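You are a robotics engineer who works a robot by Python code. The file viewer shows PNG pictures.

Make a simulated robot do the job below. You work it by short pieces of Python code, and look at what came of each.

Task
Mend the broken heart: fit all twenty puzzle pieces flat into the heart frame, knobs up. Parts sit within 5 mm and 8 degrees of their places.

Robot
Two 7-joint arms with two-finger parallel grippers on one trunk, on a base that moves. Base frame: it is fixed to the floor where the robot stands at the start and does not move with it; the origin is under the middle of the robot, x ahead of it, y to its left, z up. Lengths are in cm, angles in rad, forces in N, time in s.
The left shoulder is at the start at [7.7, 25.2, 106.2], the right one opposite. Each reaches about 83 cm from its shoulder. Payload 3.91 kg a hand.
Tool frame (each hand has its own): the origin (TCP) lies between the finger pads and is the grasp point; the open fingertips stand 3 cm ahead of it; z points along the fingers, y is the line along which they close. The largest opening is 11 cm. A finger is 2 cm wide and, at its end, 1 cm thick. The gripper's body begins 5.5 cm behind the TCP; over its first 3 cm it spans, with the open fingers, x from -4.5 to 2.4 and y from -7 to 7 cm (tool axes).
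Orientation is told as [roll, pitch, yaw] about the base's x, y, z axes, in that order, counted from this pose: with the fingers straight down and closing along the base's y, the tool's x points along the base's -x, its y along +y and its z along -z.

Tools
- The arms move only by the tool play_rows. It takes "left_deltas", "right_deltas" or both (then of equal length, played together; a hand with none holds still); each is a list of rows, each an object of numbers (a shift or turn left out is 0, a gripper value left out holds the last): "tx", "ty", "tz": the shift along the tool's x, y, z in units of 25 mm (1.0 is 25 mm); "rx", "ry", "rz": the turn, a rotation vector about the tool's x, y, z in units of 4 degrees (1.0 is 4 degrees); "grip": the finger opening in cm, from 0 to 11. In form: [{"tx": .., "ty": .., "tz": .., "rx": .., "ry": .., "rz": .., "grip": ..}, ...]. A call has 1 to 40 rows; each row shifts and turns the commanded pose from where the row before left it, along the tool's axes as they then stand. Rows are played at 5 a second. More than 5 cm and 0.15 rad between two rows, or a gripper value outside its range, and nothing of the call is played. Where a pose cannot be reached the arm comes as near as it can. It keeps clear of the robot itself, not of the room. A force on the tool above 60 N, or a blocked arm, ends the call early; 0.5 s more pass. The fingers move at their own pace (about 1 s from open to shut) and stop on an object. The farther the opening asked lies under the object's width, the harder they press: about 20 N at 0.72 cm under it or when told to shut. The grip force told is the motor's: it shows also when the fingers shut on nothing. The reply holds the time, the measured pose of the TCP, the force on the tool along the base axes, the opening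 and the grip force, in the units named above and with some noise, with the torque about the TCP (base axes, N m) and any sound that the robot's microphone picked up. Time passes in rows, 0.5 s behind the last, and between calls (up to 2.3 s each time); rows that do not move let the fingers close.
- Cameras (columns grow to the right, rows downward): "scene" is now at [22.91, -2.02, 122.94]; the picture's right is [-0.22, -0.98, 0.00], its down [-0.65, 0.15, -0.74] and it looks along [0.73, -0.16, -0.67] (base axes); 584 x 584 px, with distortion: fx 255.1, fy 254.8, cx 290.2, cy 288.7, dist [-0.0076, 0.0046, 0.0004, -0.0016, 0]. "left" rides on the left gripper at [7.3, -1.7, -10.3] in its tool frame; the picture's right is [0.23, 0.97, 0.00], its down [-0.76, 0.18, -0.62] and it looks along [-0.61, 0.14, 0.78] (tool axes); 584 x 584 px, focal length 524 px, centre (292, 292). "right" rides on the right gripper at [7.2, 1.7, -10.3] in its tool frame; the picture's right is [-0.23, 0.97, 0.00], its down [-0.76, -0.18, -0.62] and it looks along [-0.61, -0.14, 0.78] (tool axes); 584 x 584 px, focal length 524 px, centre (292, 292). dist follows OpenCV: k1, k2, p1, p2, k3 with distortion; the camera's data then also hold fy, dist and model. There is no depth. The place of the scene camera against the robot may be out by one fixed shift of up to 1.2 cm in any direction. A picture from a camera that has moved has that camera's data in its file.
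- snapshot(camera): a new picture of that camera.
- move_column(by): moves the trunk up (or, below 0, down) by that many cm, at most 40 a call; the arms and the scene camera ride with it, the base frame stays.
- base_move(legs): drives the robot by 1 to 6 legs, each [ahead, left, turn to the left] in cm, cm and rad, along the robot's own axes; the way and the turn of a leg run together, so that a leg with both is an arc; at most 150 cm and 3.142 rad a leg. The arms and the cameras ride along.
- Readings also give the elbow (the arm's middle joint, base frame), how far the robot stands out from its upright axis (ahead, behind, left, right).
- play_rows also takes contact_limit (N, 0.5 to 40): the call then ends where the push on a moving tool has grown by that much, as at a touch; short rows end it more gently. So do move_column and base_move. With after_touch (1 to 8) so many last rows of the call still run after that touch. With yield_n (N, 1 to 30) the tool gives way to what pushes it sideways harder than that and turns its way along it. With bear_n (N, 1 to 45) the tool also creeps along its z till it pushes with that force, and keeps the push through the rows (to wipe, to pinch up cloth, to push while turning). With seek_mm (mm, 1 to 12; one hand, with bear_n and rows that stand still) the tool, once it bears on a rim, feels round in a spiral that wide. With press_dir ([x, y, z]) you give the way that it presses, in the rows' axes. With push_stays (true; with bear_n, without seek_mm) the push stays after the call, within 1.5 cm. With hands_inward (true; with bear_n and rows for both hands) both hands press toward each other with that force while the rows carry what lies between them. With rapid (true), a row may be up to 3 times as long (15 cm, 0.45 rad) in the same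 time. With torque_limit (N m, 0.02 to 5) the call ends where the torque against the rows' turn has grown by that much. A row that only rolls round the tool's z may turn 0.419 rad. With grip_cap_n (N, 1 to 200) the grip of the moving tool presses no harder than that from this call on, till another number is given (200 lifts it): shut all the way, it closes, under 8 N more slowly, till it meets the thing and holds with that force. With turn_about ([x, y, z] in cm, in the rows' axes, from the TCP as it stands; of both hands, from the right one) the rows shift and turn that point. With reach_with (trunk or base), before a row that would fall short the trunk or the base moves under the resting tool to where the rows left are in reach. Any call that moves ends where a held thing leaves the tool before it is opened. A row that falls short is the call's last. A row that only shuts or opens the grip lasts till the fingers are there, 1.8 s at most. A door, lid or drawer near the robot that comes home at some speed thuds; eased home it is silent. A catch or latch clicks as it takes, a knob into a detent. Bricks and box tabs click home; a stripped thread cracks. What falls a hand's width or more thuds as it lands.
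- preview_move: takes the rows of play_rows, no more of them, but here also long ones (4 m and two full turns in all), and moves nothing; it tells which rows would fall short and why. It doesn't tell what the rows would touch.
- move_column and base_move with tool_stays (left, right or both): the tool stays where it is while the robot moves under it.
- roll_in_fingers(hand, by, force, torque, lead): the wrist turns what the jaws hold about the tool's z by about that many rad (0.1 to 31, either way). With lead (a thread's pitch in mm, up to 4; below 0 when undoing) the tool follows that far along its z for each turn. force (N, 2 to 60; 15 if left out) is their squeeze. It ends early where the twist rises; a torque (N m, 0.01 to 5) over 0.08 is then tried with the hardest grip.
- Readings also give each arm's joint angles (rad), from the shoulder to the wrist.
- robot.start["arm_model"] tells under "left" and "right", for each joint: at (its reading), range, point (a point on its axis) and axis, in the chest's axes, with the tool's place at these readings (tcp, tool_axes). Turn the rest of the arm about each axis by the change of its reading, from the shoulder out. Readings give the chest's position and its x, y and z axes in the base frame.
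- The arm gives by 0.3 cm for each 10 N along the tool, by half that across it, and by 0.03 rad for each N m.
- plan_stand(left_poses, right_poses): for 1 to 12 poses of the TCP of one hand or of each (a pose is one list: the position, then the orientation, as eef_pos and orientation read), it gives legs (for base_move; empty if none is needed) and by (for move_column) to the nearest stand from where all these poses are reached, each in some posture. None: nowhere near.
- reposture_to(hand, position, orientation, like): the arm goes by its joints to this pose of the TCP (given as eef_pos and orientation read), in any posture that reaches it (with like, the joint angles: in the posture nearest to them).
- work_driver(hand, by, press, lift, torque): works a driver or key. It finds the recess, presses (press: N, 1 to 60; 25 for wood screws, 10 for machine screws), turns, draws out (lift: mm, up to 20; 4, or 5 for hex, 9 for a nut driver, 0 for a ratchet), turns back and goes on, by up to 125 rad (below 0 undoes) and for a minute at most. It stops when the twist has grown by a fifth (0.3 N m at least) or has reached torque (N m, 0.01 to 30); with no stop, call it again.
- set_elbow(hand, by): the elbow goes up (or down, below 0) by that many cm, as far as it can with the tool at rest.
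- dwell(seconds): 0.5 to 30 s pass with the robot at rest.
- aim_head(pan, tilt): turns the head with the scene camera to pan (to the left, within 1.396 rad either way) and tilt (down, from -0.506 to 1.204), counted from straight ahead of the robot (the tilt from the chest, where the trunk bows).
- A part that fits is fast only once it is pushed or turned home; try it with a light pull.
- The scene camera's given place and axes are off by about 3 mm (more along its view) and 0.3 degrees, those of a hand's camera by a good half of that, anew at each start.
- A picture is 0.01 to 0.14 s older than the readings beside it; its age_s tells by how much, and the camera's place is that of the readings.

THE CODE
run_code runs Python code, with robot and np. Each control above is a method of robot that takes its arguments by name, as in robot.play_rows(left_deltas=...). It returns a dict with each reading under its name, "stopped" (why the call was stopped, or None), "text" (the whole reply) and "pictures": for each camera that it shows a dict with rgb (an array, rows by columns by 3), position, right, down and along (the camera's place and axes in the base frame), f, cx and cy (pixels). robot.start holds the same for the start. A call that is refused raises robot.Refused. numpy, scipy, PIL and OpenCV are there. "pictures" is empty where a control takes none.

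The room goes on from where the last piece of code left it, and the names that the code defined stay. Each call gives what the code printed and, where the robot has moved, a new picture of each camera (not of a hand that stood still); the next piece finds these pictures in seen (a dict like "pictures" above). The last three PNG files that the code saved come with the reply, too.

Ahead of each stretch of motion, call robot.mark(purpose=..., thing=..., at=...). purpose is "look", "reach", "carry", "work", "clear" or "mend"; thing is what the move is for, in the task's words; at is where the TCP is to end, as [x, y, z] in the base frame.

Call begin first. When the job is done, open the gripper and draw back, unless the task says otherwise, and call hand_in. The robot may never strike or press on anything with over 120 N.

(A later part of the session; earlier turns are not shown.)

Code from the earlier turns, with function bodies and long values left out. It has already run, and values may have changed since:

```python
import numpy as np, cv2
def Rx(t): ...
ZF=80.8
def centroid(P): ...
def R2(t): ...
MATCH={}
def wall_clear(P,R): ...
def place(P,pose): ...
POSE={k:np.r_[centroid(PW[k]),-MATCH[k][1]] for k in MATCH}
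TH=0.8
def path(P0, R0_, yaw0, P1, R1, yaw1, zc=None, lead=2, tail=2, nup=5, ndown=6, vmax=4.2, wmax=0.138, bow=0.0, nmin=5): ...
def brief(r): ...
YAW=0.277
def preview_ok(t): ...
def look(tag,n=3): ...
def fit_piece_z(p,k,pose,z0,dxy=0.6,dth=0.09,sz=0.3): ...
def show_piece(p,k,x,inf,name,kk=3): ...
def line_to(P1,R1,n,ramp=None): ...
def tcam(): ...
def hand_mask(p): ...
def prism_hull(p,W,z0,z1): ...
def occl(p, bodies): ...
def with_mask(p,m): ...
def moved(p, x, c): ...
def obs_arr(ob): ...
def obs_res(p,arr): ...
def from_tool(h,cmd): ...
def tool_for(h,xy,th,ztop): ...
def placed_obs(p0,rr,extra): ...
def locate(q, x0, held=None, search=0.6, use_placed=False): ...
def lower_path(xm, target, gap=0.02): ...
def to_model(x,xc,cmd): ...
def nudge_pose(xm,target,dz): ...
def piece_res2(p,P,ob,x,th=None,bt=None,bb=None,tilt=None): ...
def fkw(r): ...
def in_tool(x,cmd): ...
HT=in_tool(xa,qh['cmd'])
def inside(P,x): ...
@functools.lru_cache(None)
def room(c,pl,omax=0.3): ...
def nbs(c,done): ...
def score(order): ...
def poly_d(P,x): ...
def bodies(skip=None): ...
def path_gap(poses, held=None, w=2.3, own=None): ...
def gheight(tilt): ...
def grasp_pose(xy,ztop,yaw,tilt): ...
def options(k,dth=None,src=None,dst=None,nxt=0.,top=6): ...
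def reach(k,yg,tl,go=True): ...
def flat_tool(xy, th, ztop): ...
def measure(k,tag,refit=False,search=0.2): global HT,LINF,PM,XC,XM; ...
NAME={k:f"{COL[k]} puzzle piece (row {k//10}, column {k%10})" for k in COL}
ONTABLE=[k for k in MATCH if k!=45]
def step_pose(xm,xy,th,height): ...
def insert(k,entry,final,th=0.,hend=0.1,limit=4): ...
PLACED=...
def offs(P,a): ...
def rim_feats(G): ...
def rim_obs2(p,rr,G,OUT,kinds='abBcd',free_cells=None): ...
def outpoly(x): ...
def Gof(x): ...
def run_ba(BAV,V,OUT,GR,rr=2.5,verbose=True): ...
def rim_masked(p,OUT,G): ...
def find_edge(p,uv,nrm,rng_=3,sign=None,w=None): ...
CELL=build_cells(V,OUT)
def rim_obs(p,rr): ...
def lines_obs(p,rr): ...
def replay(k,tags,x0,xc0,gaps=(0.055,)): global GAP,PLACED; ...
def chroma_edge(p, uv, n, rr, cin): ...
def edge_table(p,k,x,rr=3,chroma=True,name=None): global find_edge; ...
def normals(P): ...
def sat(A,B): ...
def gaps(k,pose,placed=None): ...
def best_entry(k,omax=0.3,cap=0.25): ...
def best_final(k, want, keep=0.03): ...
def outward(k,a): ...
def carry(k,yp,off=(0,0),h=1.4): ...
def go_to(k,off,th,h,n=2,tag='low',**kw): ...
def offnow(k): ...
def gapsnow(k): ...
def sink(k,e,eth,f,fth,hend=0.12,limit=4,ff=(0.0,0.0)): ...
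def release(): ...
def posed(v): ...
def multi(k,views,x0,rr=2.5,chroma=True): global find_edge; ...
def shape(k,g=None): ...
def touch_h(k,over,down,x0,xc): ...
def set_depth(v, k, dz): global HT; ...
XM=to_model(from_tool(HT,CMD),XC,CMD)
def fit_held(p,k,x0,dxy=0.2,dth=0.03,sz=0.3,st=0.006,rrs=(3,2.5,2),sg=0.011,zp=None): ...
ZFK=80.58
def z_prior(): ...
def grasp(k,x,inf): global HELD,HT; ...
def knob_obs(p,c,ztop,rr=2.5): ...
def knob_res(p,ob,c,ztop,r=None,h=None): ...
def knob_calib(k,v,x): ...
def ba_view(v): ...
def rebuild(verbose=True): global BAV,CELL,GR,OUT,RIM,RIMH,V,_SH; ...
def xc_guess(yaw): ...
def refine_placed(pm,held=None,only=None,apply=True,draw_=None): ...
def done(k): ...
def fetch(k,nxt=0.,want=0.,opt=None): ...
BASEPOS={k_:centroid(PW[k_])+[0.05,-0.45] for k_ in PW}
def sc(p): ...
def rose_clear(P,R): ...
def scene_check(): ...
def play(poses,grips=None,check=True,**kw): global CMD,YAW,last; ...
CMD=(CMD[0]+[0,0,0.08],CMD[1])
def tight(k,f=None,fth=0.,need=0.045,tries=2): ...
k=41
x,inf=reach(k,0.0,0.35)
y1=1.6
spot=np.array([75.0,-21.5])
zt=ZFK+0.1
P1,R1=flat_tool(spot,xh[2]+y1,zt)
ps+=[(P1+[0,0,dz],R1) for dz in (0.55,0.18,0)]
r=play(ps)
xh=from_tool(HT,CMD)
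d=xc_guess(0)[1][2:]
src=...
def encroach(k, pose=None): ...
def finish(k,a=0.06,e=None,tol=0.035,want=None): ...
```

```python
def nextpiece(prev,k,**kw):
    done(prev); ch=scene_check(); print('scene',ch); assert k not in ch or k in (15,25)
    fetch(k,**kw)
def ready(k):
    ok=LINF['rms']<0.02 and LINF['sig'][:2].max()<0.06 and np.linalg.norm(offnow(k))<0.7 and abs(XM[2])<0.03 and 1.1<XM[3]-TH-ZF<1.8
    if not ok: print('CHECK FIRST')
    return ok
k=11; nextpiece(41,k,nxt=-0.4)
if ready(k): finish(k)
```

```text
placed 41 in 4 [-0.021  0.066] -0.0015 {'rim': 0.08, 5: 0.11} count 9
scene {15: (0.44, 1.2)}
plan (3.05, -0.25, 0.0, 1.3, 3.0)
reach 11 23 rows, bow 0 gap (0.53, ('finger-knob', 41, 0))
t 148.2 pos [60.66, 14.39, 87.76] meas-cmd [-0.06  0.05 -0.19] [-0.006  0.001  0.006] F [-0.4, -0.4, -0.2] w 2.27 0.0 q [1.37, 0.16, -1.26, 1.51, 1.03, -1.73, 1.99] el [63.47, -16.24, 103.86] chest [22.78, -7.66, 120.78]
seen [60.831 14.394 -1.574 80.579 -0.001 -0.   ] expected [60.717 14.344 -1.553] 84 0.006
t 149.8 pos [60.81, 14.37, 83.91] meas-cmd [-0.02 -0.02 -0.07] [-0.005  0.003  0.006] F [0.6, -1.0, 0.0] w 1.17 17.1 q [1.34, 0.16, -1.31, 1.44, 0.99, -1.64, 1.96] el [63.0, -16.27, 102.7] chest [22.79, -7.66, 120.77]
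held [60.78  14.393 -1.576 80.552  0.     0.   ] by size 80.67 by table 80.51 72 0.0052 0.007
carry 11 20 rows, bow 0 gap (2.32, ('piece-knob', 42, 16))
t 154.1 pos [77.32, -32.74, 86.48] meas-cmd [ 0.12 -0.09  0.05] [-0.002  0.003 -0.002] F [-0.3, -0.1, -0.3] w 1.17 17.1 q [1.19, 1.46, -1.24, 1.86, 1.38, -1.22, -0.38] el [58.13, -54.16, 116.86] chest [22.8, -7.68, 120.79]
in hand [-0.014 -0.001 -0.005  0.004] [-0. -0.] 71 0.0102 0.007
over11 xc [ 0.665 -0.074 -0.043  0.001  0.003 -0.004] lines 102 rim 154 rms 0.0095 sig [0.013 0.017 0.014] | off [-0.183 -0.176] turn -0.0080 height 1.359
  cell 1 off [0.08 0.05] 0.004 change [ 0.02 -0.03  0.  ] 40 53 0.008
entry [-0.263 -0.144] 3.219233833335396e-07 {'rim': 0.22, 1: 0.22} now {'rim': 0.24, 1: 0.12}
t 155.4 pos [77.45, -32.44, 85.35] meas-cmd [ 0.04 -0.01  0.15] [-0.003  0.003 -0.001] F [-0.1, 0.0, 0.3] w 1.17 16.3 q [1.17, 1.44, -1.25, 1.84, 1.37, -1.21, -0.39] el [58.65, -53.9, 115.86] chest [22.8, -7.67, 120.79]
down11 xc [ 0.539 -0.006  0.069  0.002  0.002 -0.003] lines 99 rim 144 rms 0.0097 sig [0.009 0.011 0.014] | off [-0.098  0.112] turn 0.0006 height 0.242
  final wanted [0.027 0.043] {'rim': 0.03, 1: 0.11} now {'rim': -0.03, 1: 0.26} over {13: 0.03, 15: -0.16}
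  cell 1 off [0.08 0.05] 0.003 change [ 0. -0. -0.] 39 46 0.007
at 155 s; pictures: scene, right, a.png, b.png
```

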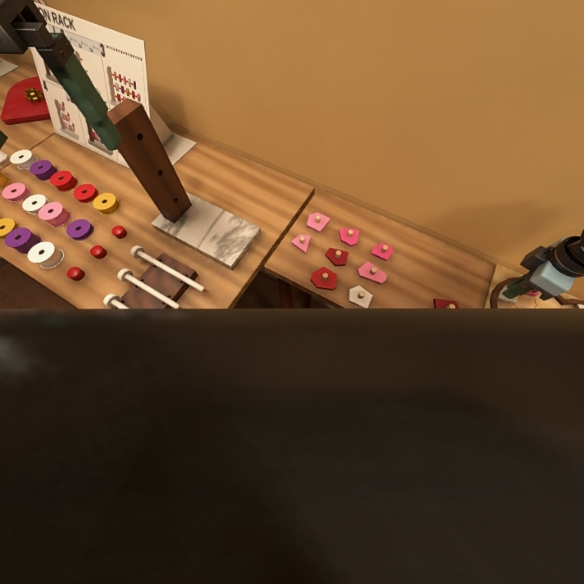

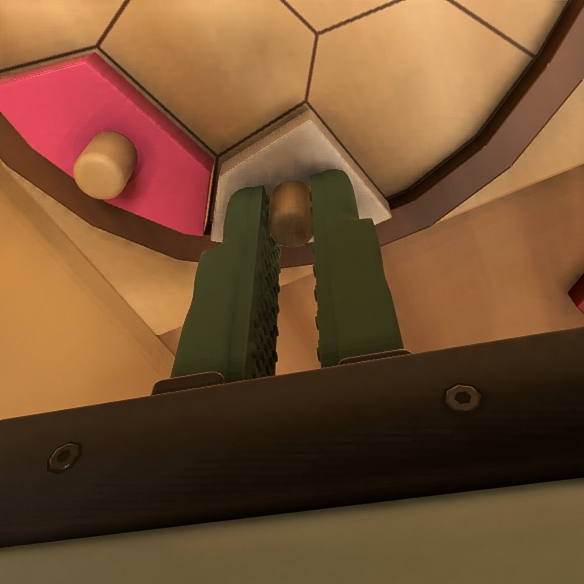

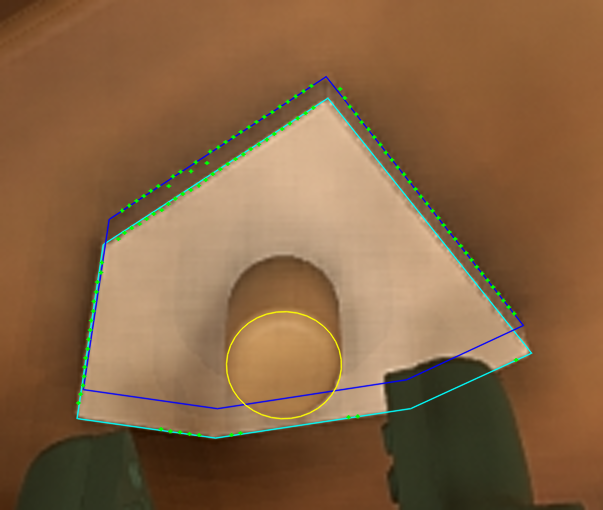

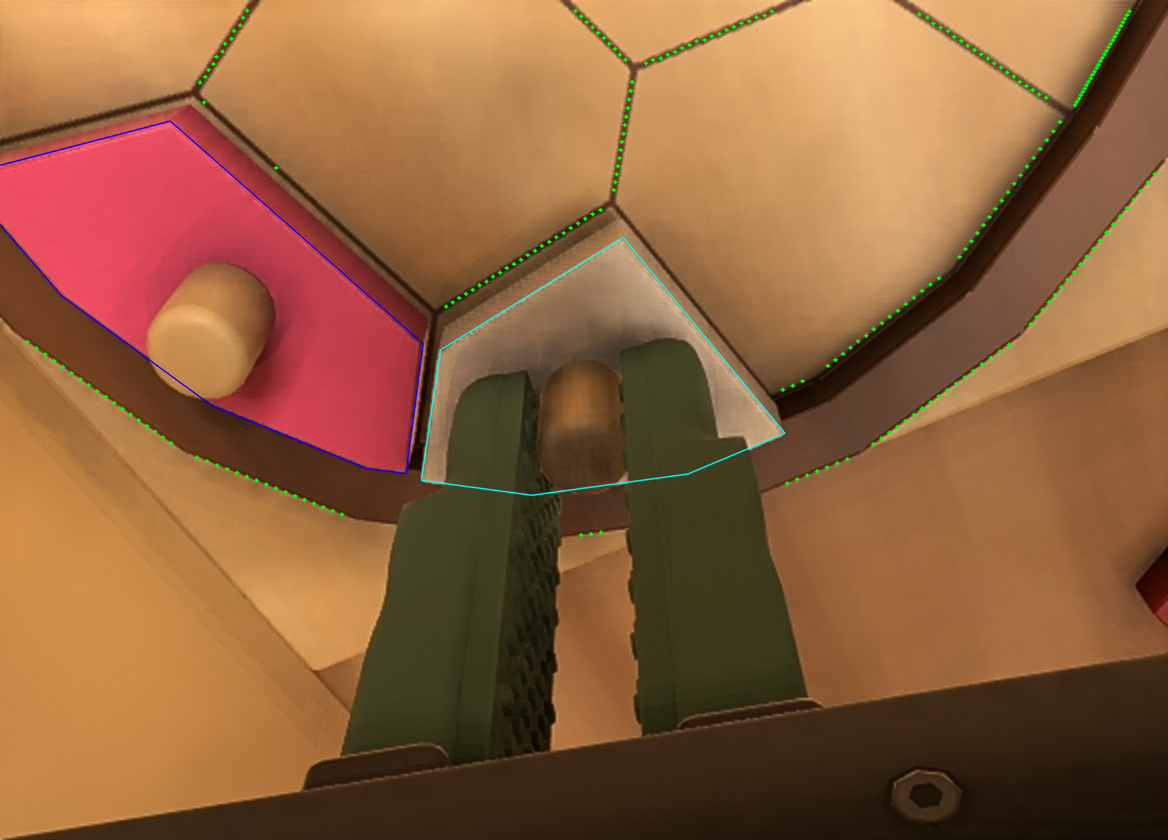

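```python
import inspect
import glob,os
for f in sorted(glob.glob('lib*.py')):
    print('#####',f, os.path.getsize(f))
import re
src={f:open(f).read() for f in sorted(glob.glob('lib*.py'),key=os.path.getmtime)}
def last(name):
    out=None
    for f,s in src.items():
        m=re.search(r'^def '+name+r'\(.*?(?=^\S|\Z)',s,re.S|re.M)
        if m:
            # take to next top-level
            st=m.start(); rest=s[st:].split('\n'); L=[rest[0]]
            for l in rest[1:]:
                if l and not l[0].isspace(): break
                L.append(l)
            out=(f,'\n'.join(L))
    return out
for n in ['fetch','options','reach','grasp','carry','measure','finish','done','sink','go_to','play']:
    r=last(n); print('#',r[0] if r else None); print(r[1] if r else n)
```

```text
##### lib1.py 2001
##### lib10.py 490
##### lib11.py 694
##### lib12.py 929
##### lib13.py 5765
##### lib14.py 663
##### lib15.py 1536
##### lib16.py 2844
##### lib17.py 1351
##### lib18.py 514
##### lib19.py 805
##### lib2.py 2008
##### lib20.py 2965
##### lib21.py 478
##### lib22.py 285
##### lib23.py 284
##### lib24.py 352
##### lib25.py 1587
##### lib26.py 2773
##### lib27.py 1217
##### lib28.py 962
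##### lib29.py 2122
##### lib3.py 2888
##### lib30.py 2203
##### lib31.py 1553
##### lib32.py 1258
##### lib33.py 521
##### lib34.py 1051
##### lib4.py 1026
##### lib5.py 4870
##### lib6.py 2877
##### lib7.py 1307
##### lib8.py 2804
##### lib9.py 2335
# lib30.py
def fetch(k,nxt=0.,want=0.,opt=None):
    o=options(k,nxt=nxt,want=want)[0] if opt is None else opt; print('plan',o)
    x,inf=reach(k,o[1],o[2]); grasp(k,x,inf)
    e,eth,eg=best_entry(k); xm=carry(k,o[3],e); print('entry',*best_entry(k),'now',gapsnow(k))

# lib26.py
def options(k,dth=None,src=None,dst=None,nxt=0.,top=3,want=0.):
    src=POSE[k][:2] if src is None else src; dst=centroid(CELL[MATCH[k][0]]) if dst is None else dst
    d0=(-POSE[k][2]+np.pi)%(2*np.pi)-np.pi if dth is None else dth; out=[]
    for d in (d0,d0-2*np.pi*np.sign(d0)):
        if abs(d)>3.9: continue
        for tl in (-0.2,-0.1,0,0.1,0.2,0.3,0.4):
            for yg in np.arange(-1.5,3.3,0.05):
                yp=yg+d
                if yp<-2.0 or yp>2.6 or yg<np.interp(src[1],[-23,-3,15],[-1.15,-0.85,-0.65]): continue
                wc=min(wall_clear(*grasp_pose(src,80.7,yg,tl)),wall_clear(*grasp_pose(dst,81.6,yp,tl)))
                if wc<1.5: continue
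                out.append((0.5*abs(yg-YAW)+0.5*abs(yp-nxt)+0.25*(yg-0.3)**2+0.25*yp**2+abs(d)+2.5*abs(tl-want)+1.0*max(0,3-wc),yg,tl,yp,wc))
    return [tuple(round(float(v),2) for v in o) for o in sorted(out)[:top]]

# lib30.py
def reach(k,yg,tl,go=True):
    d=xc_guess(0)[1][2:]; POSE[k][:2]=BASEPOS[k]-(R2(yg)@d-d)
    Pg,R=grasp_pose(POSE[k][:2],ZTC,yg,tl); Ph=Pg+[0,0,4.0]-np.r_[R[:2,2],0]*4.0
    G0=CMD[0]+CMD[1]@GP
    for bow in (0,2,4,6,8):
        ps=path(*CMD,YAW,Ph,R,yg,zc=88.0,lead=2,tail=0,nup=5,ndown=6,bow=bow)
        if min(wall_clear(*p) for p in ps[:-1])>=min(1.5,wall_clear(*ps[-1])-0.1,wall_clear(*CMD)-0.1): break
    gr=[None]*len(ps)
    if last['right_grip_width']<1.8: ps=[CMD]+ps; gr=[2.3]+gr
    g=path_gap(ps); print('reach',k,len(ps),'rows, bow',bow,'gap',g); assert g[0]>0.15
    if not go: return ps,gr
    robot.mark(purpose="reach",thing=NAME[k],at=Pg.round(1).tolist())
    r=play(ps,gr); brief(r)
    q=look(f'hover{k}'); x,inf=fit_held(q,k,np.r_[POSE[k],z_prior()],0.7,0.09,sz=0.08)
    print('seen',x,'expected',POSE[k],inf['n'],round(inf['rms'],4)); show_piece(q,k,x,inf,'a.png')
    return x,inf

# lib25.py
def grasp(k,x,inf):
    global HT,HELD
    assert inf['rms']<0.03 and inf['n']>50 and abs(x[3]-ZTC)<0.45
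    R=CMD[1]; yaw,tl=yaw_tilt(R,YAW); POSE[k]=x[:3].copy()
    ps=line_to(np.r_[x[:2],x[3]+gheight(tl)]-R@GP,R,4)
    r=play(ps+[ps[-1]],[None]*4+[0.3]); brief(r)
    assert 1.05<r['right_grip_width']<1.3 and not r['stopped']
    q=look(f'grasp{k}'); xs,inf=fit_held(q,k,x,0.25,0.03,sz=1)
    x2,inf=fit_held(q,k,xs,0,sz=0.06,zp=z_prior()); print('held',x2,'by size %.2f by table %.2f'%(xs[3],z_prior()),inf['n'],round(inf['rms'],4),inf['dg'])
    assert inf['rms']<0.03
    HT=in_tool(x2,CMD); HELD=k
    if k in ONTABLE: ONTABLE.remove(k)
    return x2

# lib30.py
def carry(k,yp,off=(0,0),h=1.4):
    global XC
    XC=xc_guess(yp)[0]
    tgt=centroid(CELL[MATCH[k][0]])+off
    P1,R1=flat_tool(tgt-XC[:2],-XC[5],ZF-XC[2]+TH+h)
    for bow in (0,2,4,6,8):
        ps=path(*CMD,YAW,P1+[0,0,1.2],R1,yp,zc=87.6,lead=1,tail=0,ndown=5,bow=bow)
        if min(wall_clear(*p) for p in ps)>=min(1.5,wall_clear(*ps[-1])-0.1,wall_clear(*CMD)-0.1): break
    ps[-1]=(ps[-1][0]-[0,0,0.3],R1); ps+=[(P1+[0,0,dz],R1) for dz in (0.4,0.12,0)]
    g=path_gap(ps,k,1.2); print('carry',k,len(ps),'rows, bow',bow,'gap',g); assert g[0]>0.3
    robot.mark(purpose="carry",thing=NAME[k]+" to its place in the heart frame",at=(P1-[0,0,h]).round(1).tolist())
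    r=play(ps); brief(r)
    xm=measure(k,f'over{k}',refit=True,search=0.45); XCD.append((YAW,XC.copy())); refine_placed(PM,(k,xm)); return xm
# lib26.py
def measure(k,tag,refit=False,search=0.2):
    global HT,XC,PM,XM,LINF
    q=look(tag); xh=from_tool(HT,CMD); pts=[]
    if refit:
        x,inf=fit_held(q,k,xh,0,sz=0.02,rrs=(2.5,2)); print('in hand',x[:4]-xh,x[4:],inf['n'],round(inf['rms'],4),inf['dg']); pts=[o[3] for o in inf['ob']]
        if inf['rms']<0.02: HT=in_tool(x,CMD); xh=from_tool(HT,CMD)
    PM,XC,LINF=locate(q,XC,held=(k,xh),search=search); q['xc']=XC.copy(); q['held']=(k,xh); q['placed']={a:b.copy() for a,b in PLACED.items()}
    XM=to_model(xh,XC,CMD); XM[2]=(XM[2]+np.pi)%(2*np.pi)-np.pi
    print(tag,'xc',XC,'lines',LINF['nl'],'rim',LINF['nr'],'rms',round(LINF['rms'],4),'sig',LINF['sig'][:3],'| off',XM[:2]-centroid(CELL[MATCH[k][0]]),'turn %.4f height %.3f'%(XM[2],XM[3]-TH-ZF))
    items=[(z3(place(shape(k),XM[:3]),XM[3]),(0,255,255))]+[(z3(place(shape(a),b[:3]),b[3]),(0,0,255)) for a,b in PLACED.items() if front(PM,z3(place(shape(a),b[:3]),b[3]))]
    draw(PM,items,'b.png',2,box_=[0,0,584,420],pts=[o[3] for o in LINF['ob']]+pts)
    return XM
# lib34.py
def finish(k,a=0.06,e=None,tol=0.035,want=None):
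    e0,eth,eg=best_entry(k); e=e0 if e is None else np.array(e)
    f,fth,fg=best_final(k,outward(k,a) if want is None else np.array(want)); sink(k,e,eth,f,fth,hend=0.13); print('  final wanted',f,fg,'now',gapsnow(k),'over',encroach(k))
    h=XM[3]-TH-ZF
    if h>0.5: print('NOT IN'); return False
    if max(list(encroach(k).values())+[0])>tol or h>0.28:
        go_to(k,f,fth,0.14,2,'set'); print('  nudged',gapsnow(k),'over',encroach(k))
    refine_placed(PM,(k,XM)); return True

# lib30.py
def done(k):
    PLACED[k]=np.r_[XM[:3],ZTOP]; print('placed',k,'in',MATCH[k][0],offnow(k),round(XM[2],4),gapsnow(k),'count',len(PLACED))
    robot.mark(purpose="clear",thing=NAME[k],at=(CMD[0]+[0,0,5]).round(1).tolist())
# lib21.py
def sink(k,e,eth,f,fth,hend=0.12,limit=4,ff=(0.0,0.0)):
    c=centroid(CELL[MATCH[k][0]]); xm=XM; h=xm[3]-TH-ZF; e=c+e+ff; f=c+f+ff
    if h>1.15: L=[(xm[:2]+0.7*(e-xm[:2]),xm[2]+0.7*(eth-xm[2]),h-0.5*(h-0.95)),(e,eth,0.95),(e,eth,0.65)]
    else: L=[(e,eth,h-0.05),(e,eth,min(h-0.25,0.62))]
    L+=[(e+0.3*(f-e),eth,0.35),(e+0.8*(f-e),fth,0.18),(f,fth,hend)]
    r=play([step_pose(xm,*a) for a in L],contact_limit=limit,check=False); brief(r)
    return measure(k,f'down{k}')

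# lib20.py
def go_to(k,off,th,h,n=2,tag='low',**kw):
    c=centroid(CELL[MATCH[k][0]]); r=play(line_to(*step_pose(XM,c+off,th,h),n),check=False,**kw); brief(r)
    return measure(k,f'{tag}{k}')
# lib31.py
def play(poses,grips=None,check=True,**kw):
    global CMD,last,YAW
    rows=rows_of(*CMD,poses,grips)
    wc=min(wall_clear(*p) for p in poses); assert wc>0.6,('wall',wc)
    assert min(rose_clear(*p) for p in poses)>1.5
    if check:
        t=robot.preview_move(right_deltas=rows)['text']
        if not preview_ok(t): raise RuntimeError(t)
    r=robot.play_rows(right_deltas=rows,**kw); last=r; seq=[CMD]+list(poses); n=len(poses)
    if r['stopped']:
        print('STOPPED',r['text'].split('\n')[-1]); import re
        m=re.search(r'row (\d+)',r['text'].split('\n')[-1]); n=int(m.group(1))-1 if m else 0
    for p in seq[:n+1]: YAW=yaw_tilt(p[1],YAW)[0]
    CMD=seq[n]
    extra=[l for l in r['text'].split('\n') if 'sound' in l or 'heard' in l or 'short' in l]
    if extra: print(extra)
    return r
at 155 s; pictures: none, as the robot has not moved
```

```python
for kk in [32,33,15,13,25,22,21,23,31,12]:
    print(kk,MATCH[kk][0],POSE[kk],centroid(CELL[MATCH[kk][0]]),options(kk))
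print(offnow(11),gapsnow(11),XM)
```

```text
32 13 [75.027  5.085 -1.536] [ 73.884 -33.404] [(3.39, -0.6, 0.0, 0.94, 5.87), (3.39, -0.65, 0.0, 0.89, 5.76), (3.39, -0.55, 0.0, 0.99, 6.0)]
33 15 [75.064 -4.087  2.845] [ 78.15 -36.62] [(4.42, 1.45, 0.0, -1.39, 3.16), (4.42, 1.5, 0.0, -1.34, 2.99), (4.42, 1.4, 0.0, -1.44, 3.33)]
15 12 [ 60.867 -22.438  -2.496] [ 69.776 -36.541] [(5.39, -1.1, 0.0, 1.4, 11.53), (5.39, -1.05, 0.0, 1.45, 11.71), (5.39, -1.0, 0.0, 1.5, 11.72)]
13 20 [60.83  -4.137  0.506] [ 73.631 -38.3  ] [(0.94, 0.55, 0.0, 0.04, 7.87), (0.94, 0.5, 0.0, -0.01, 7.87), (0.94, 0.6, 0.0, 0.09, 7.87)]
25 2 [ 67.903 -22.394  -2.67 ] [ 80.828 -41.081] [(7.68, 3.2, 0.3, -0.41, 2.97), (7.71, 3.25, 0.3, -0.36, 3.21), (7.72, 3.05, 0.4, -0.56, 3.07)]
22 16 [67.918  5.05   0.297] [ 76.573 -41.433] [(0.82, 0.3, 0.0, 0.0, 4.93), (0.82, 0.35, 0.0, 0.05, 4.93), (0.82, 0.4, 0.0, 0.1, 4.93)]
21 3 [67.2   14.588 -0.297] [ 80.226 -45.971] [(1.42, -0.15, 0.1, 0.15, 3.25), (1.43, -0.2, 0.1, 0.1, 3.4), (1.43, -0.1, 0.1, 0.2, 2.98)]
23 17 [67.898 -4.066 -0.279] [ 76.403 -46.844] [(1.13, 0.0, 0.0, 0.28, 5.1), (1.13, 0.05, 0.0, 0.33, 5.1), (1.13, -0.05, 0.0, 0.23, 5.1)]
31 11 [74.998 14.273  2.269] [ 66.338 -40.515] [(3.22, 1.35, 0.0, -0.92, 6.16), (3.23, 1.4, 0.0, -0.87, 6.32), (3.23, 1.45, 0.0, -0.82, 6.5)]
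12 19 [60.794  5.053  2.426] [ 71.371 -42.855] [(3.54, 1.35, 0.0, -1.08, 9.21), (3.54, 1.4, 0.0, -1.03, 9.17), (3.54, 1.45, 0.0, -0.98, 9.14)]
[-0.098  0.112] {'rim': -0.03, 1: 0.26} [ 77.93  -32.487   0.001  81.842]
at 155 s; pictures: none, as the robot has not moved
```

```python
k=32; nextpiece(11,k,nxt=1.4)
```

```text
placed 11 in 14 [-0.098  0.112] 0.0006 {'rim': -0.03, 1: 0.26} count 10
scene {15: (0.38, 1.2)}
plan (2.82, -0.15, 0.0, 1.39, 6.47)
Traceback (most recent call last):
  File "code93", line 1, in <module>
    k=32; nextpiece(11,k,nxt=1.4)
          ~~~~~~~~~^^^^^^^^^^^^^^
  File "code89", line 4, in nextpiece
    fetch(k,**kw)
    ~~~~~^^^^^^^^
TypeError: 'function' object is not subscriptable
at 155 s; pictures: none, as the robot has not moved
```

```python
del last
rs=robot.snapshot(camera='right'); print([a for a in rs.keys()]); print(rs['text'][:600])
alls='\n'.join(src.values())
for nm in ['src','last','glob']:
    print(nm,[l.strip()[:110] for l in alls.split('\n') if re.search(r'\b'+nm+r'\b',l)][:14])
```

```text
['stopped', 'text', 'taken', 'pictures']
taken
src ['def options(k,dth=None,src=None,dst=None,nxt=0.,top=6):', 'src=POSE[k][:2] if src is None else src; dst=centroid(CELL[MATCH[k][0]]) if dst is None else dst', 'if yp<-2.0 or yp>2.6 or yg<np.interp(src[1],[-23,-3,15],[-1.15,-0.85,-0.65]): continue', 'wc=min(wall_clear(*grasp_pose(src,80.7,yg,tl)),wall_clear(*grasp_pose(dst,81.6,yp,tl)))', 'def options(k,dth=None,src=None,dst=None,nxt=0.,top=3,want=0.):', 'src=POSE[k][:2] if src is None else src; dst=centroid(CELL[MATCH[k][0]]) if dst is None else dst', 'if yp<-2.0 or yp>2.6 or yg<np.interp(src[1],[-23,-3,15],[-1.15,-0.85,-0.65]): continue', 'wc=min(wall_clear(*grasp_pose(src,80.7,yg,tl)),wall_clear(*grasp_pose(dst,81.6,yp,tl)))']
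last ['global CMD,last,YAW', 'r=robot.play_rows(right_deltas=rows,**kw); last=r', "p=snapavg(n=n,tag=tag); q=vcam(*CMD); q.update(rgb=p['rgb'],tag=tag,given={k:p[k] for k in('position','right',", "if last['right_grip_width']<1.8: ps=[CMD]+ps; gr=[2.3]+gr", "if last['right_grip_width']<1.8: ps=[CMD]+ps; gr=[2.3]+gr", "if last['right_grip_width']<1.8: ps=[CMD]+ps; gr=[2.3]+gr", 'global CMD,last,YAW', 'r=robot.play_rows(right_deltas=rows,**kw); last=r; seq=[CMD]+list(poses); n=len(poses)', 'def z_prior(): return ZFK-(fkw(last)[0]-CMD[0])[2]']
glob []
at 155 s; pictures: none, as the robot has not moved
```

```python
last={'right_grip_width':1.15}
k=32; fetch(k,nxt=1.4)
```

```text
plan (2.82, -0.15, 0.0, 1.39, 6.57)
reach 32 18 rows, bow 0 gap (0.55, ('finger-knob', 11, 0))
t 159.7 pos [75.1, 5.09, 87.9] meas-cmd [ 0.17 -0.01 -0.05] [-0.006  0.002 -0.002] F [0.3, -0.5, -0.5] w 2.3 0.0 q [1.44, 0.45, -1.23, 1.42, 1.13, -1.63, 1.56] el [67.46, -24.55, 106.48] chest [22.81, -7.62, 120.64]
seen [74.803  5.299 -1.54  80.59  -0.002 -0.003] expected [74.927  5.105 -1.536] 123 0.0064
t 161.4 pos [74.84, 5.42, 83.88] meas-cmd [ 0.04  0.12 -0.11] [-0.006  0.002  0.   ] F [-1.0, -0.3, 3.9] w 1.19 16.9 q [1.38, 0.42, -1.24, 1.36, 1.09, -1.56, 1.53] el [66.76, -24.01, 104.96] chest [22.79, -7.62, 120.64]
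held [74.939  5.262 -1.563 80.687 -0.001 -0.002] by size 80.64 by table 80.72 97 0.0063 -0.006
carry 32 20 rows, bow 0 gap (1.17, ('piece-knob', 11, 14))
t 165.7 pos [73.24, -33.87, 86.39] meas-cmd [ 0.12 -0.1   0.08] [-0.006  0.008 -0.002] F [-0.2, -0.1, -0.8] w 1.19 16.6 q [1.15, 1.56, -1.28, 2.01, 1.36, -1.16, -0.4] el [56.3, -55.77, 118.15] chest [22.74, -7.49, 120.64]
in hand [ 0.008  0.005 -0.001  0.002] [0.002 0.001] 97 0.0034 0.002
over32 xc [ 0.603  0.005 -0.11  -0.004  0.008 -0.004] lines 139 rim 171 rms 0.0109 sig [0.012 0.014 0.017] | off [-0.118 -0.229] turn -0.0033 height 1.294
  cell 1 off [0.1  0.06] 0.005 change [0.02 0.01 0.  ] 31 23 0.011
  cell 14 off [-0.08  0.11] 0.001 change [ 0.02 -0.01  0.  ] 12 10 0.005
entry [-0.112 -0.278] 0.0005837815987148765 {'rim': 0.21, 14: 0.21} now {'rim': 0.17, 14: 0.2}
at 166 s; pictures: scene, right, a.png, b.png
```

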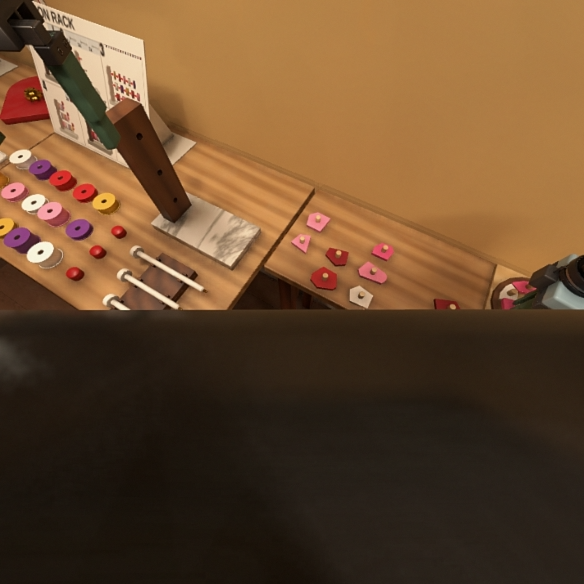

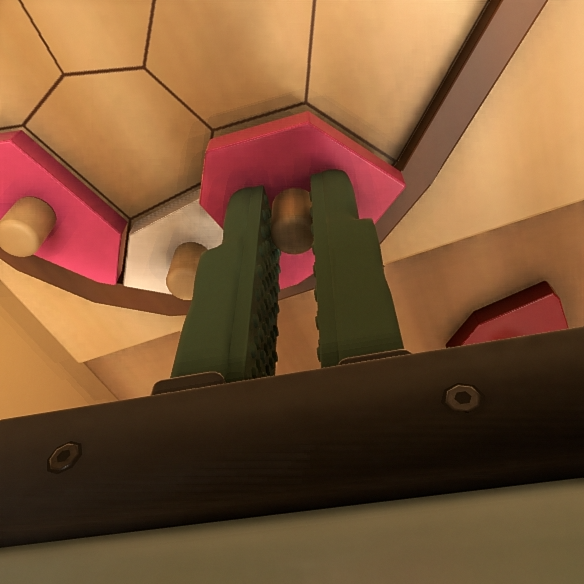

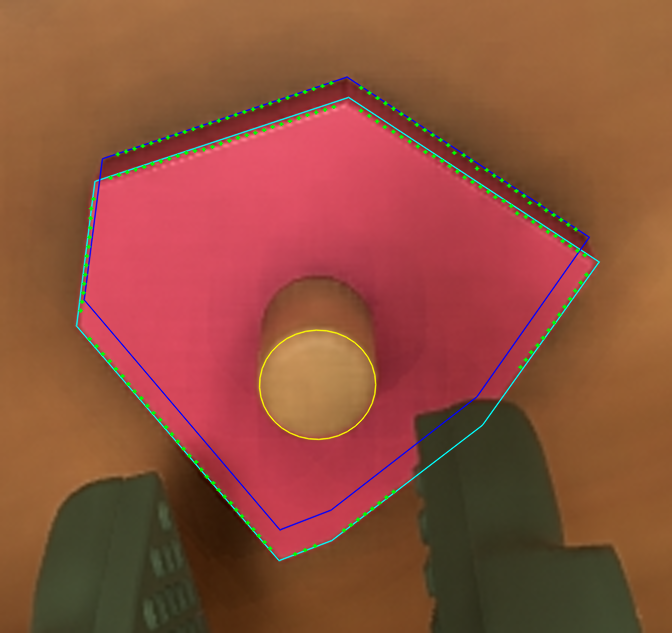

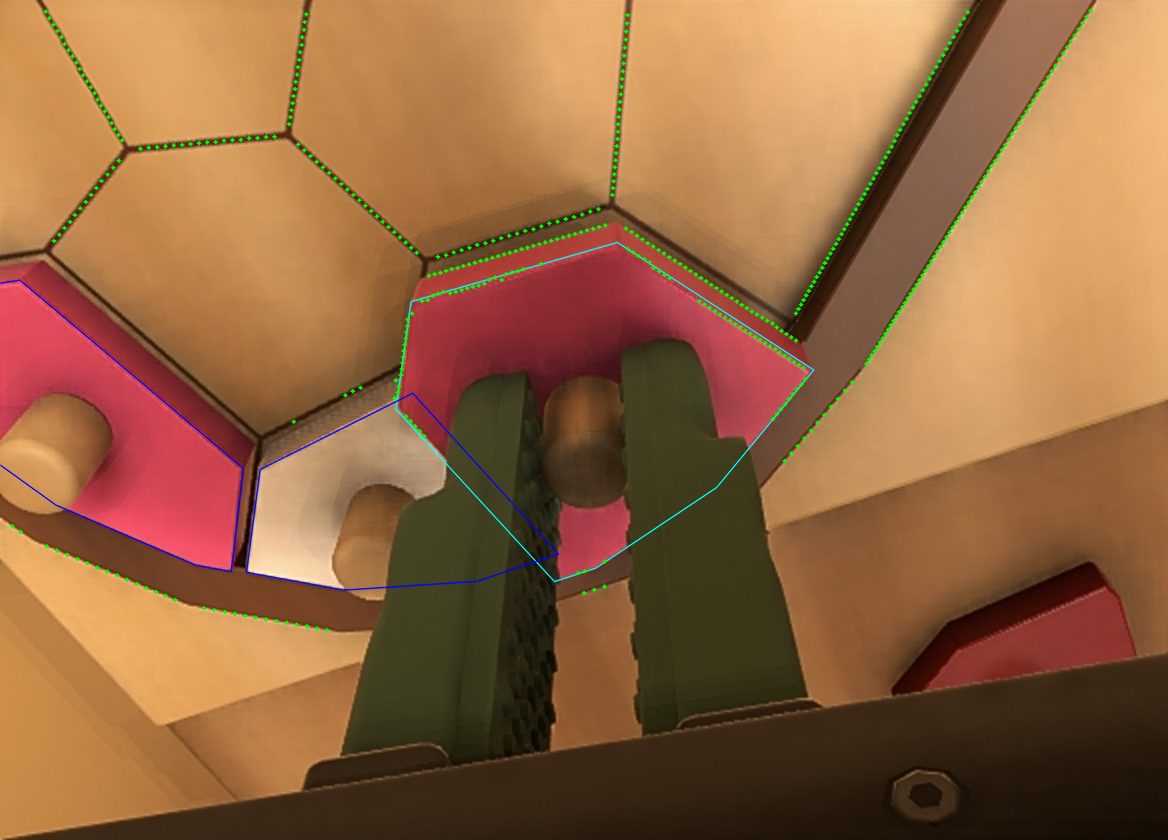

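```python
if ready(k): finish(k)
```

```text
t 167.3 pos [73.29, -33.61, 85.17] meas-cmd [ 0.05 -0.11  0.03] [-0.006  0.005  0.002] F [-1.1, -1.2, 0.6] w 1.19 16.5 q [1.14, 1.54, -1.29, 1.99, 1.34, -1.14, -0.4] el [56.77, -55.51, 117.89] chest [22.74, -7.49, 120.64]
down32 xc [ 0.509 -0.028 -0.076 -0.005  0.008  0.001] lines 122 rim 188 rms 0.0112 sig [0.013 0.012 0.016] | off [-0.094  0.015] turn 0.0055 height 0.164
  final wanted [0.    0.049] {'rim': 0.03, 14: 0.03} now {'rim': 0.01, 14: 0.12} over {12: 0.04, 20: -0.04, 15: -0.12}
t 167.8 pos [73.38, -33.42, 85.12] meas-cmd [0.04 0.04 0.  ] [-0.006  0.005  0.007] F [-0.6, 0.5, -0.3] w 1.19 16.1 q [1.14, 1.54, -1.29, 1.99, 1.34, -1.14, -0.4] el [56.99, -55.5, 117.75] chest [22.74, -7.49, 120.64]
set32 xc [ 0.491 -0.031 -0.091 -0.006  0.008  0.005] lines 121 rim 189 rms 0.0109 sig [0.013 0.012 0.016] | off [-0.018  0.045] turn 0.0054 height 0.125
  nudged {'rim': 0.02, 14: 0.04} over {12: -0.04, 20: -0.08, 15: -0.08}
  cell 1 off [0.1  0.06] 0.005 change [ 0. -0.  0.] 19 25 0.004
  cell 14 off [-0.07  0.1 ] 0.001 change [ 0.01 -0.   -0.  ] 16 11 0.009
at 168 s; pictures: scene, right, b.png
```

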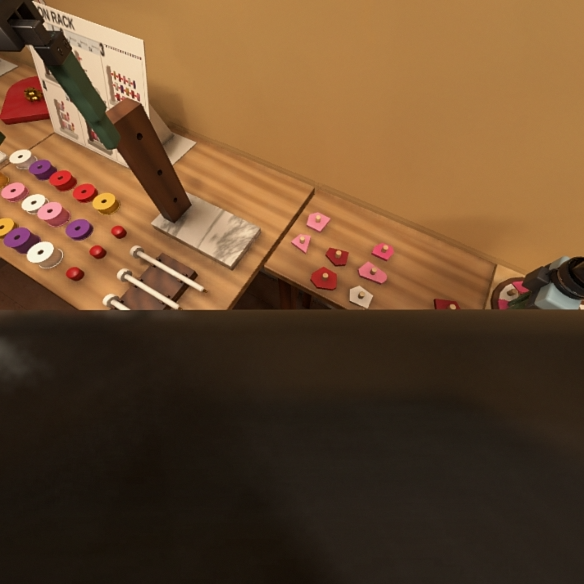

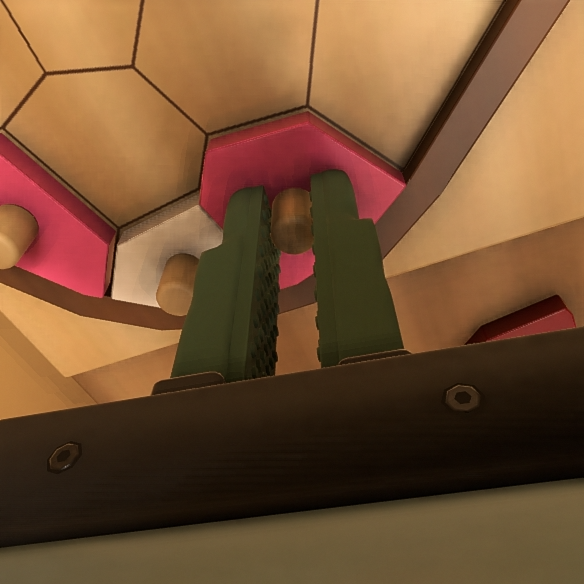

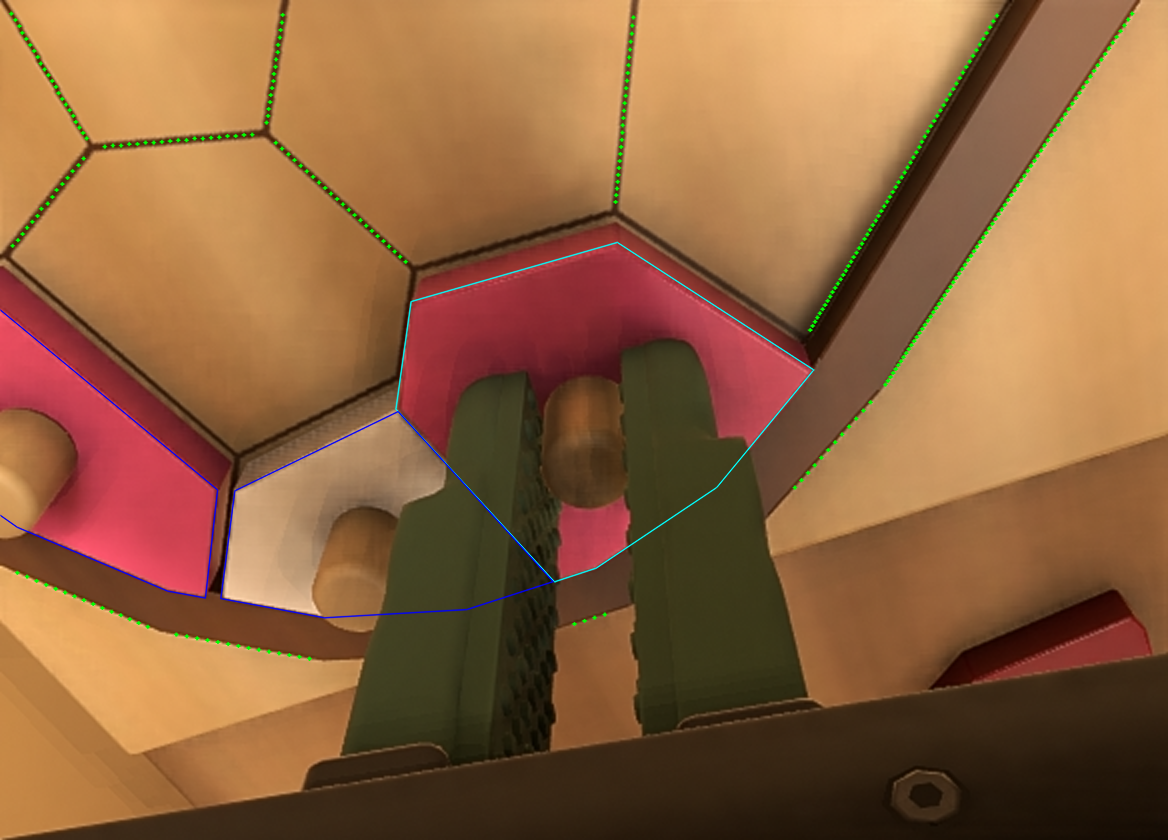

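```python
k=33; nextpiece(32,k,nxt=-1.1)
```

```text
placed 32 in 13 [-0.018  0.045] 0.0054 {'rim': 0.02, 14: 0.05} count 11
scene {15: (0.4, 1.2)}
plan (3.83, 1.45, 0.0, -1.39, 3.16)
reach 33 15 rows, bow 0 gap (0.53, ('finger-knob', 32, 0))
t 171.5 pos [74.75, -4.0, 87.82] meas-cmd [-0.02 -0.14 -0.13] [-0.006  0.002 -0.004] F [0.0, -0.3, 0.7] w 2.26 0.1 q [1.41, 0.73, -1.28, 1.7, 1.2, -1.57, -0.02] el [67.65, -33.88, 107.93] chest [22.77, -7.62, 120.84]
seen [74.832 -3.584  2.852 80.615  0.002 -0.002] expected [74.773 -3.856  2.845] 96 0.0153
t 173.2 pos [74.81, -3.75, 83.97] meas-cmd [-0.02 -0.17 -0.04] [-0.005  0.003  0.006] F [0.8, 0.2, 0.3] w 1.18 16.3 q [1.36, 0.7, -1.3, 1.63, 1.15, -1.5, -0.05] el [67.16, -33.4, 106.4] chest [22.77, -7.61, 120.84]
held [74.864 -3.604  2.846 80.546  0.004 -0.002] by size 80.62 by table 80.51 87 0.0183 0.007
carry 33 29 rows, bow 0 gap (0.99, ('piece-knob', 11, 23))
t 179.2 pos [77.76, -37.29, 86.52] meas-cmd [ 0.14 -0.06  0.04] [-0.004  0.006  0.005] F [-2.0, -0.2, 0.2] w 1.18 16.4 q [0.98, 1.54, -1.07, 1.82, 1.44, -1.17, 2.21] el [56.75, -55.44, 118.07] chest [22.78, -7.61, 120.83]
in hand [ 0.012  0.004 -0.007  0.008] [-0.002  0.   ] 86 0.0033 0.015
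over33 xc [ 0.609  0.42  -0.041 -0.006  0.006  0.004] lines 84 rim 73 rms 0.0072 sig [0.02  0.043 0.03 ] | off [ 0.049 -0.183] turn -0.0011 height 1.380
  cell 9 off [-0.07 -0.09] -0.002 change [-0.05 -0.05  0.  ] 21 0 0.017
  cell 1 off [0.08 0.04] 0.003 change [-0.03 -0.01 -0.  ] 40 38 0.011
  cell 14 off [-0.1   0.09] 0.005 change [-0.03 -0.01  0.  ] 33 95 0.008
  cell 13 off [-0.03  0.06] 0.004 change [-0.01  0.02 -0.  ] 40 71 0.010
entry [-0.026 -0.238] -7.3825024611791885e-06 {1: 0.26, 14: 0.42, 13: 0.26} now {1: 0.17, 14: 0.37, 13: 0.29}
at 179 s; pictures: scene, right, a.png, b.png
```

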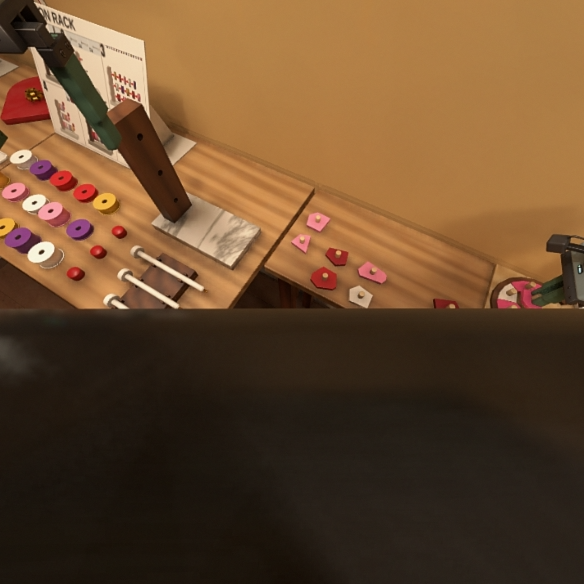

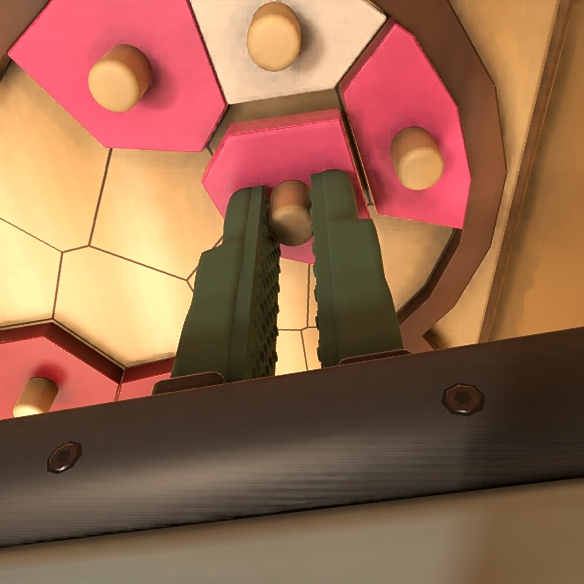

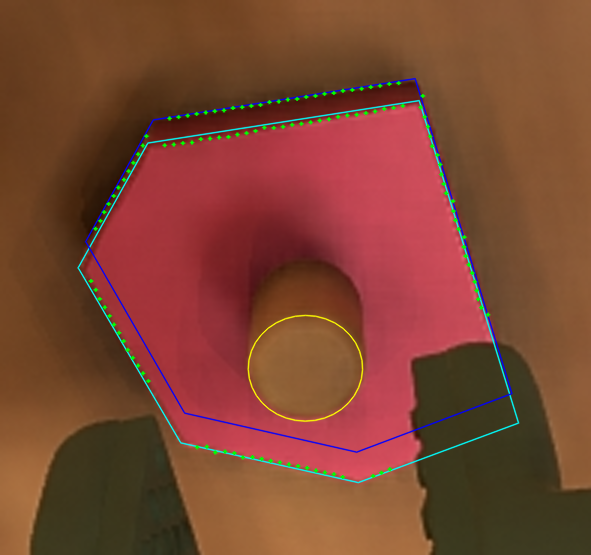

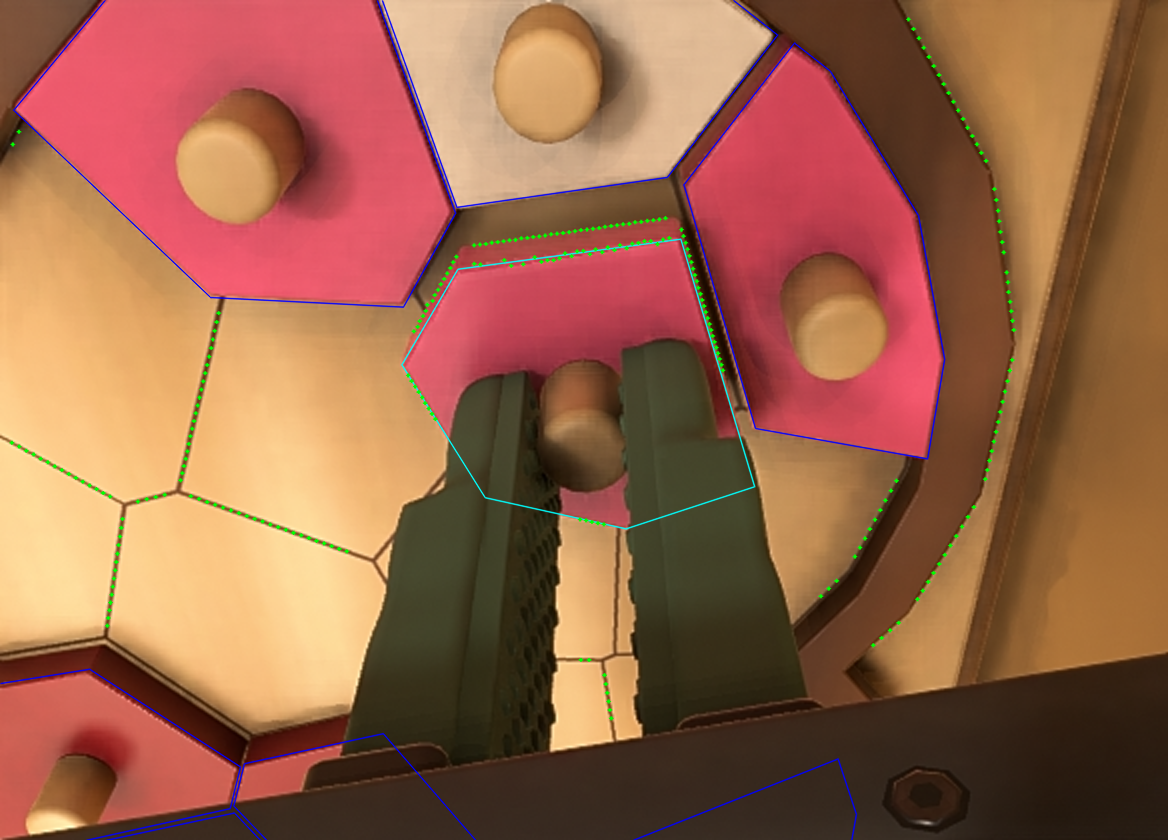

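```python
if ready(k): finish(k,a=0.08)
```

```text
t 180.7 pos [77.69, -37.1, 85.36] meas-cmd [ 0.06 -0.11  0.13] [-0.004  0.006  0.006] F [0.4, -0.5, -0.6] w 1.18 16.4 q [0.96, 1.52, -1.08, 1.8, 1.42, -1.15, 2.21] el [56.85, -54.94, 117.51] chest [22.78, -7.61, 120.83]
down33 xc [ 0.507  0.307 -0.103 -0.01   0.007  0.004] lines 78 rim 73 rms 0.0057 sig [0.015 0.034 0.028] | off [-0.044 -0.063] turn 0.0007 height 0.067
  final wanted [0.059 0.054] {1: 0.1, 14: 0.14, 13: 0.16} now {1: 0.23, 14: 0.24, 13: 0.15} over {20: 0.02, 16: 0.03, 2: -0.0}
  cell 9 off [-0.09 -0.13] -0.002 change [-0.02 -0.04  0.  ] 12 0 0.018
  cell 1 off [0.08 0.07] 0.002 change [ 0.01  0.02 -0.  ] 40 40 0.010
  cell 14 off [-0.1   0.12] 0.008 change [-0.    0.02  0.  ] 40 72 0.006
  cell 13 off [-0.03  0.08] 0.004 change [-0.    0.02 -0.  ] 39 71 0.010
at 181 s; pictures: scene, right, b.png
```

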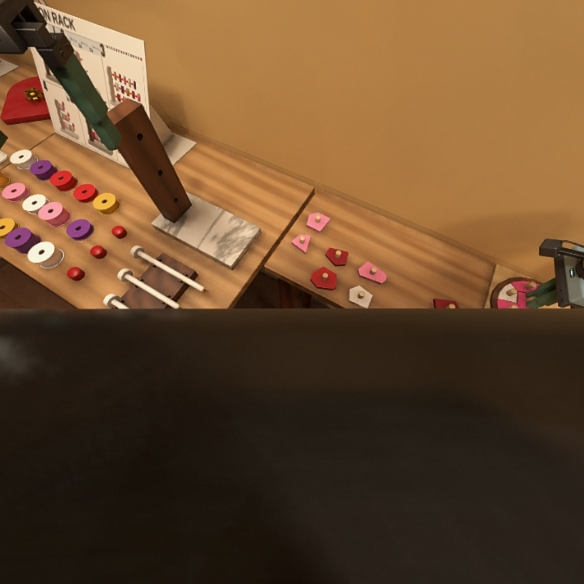

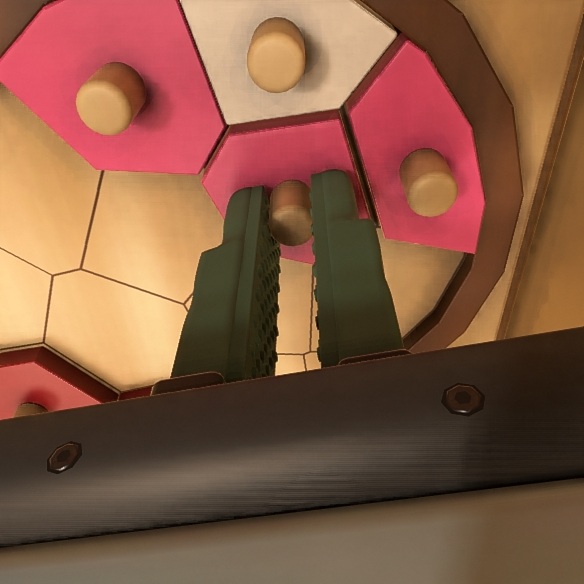

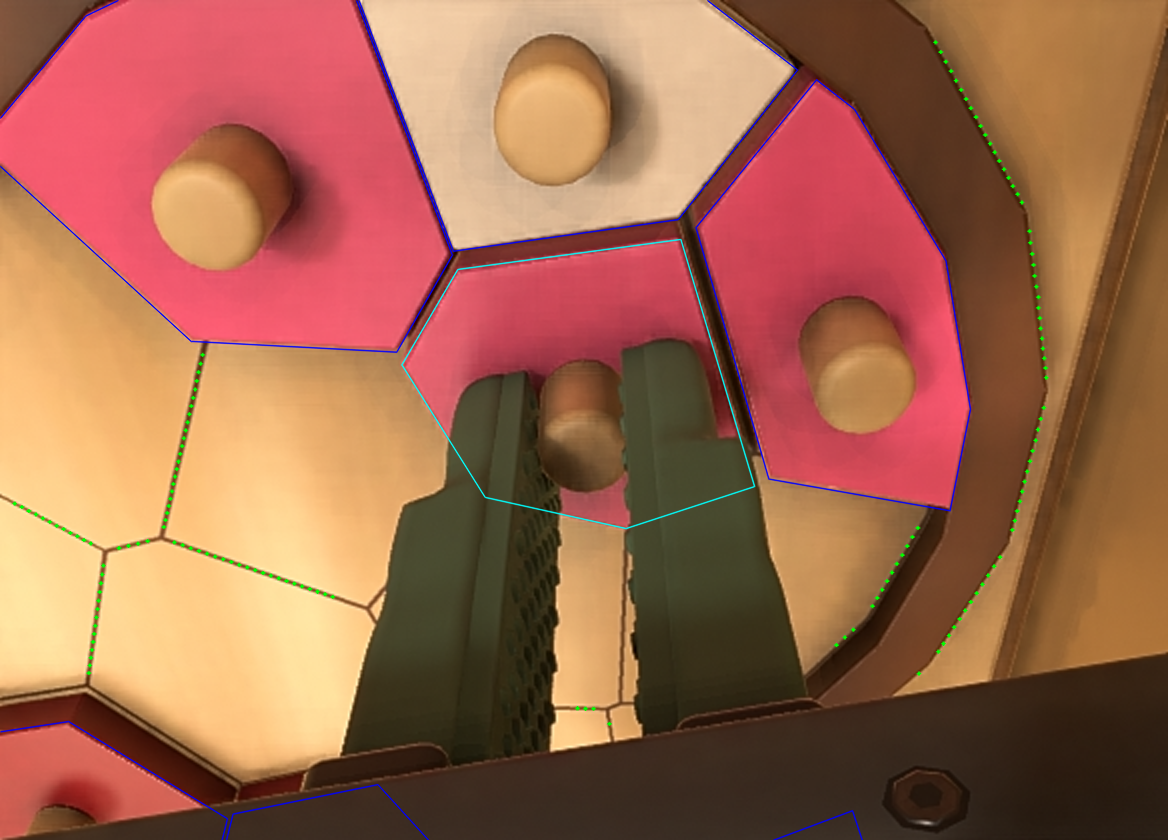

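```python
go_to(k,np.array([0.08,0.08]),0.002,0.12,2,'set'); refine_placed(PM,(k,XM)); print(gapsnow(k),encroach(k))
```

```text
t 181.3 pos [77.78, -36.93, 85.34] meas-cmd [ 0.03 -0.08  0.06] [-0.004  0.006  0.005] F [0.0, -0.5, 0.1] w 1.18 15.9 q [0.96, 1.52, -1.07, 1.8, 1.42, -1.16, 2.21] el [56.81, -55.1, 117.44] chest [22.78, -7.61, 120.83]
set33 xc [ 0.543  0.329 -0.056 -0.011  0.007  0.003] lines 76 rim 69 rms 0.0053 sig [0.016 0.029 0.024] | off [0.116 0.101] turn 0.0010 height 0.168
  cell 9 off [-0.11 -0.15] -0.002 change [-0.02 -0.02  0.  ] 12 0 0.022
  cell 1 off [0.08 0.08] 0.000 change [-0.    0.01 -0.  ] 40 37 0.010
  cell 14 off [-0.1   0.13] 0.009 change [-0.    0.01  0.  ] 40 69 0.007
  cell 13 off [-0.04  0.09] 0.005 change [-0.    0.01  0.  ] 38 70 0.011
{1: 0.04, 14: 0.13, 13: 0.2} {20: -0.19, 16: -0.18, 2: -0.1}
at 181 s; pictures: scene, b.png
```

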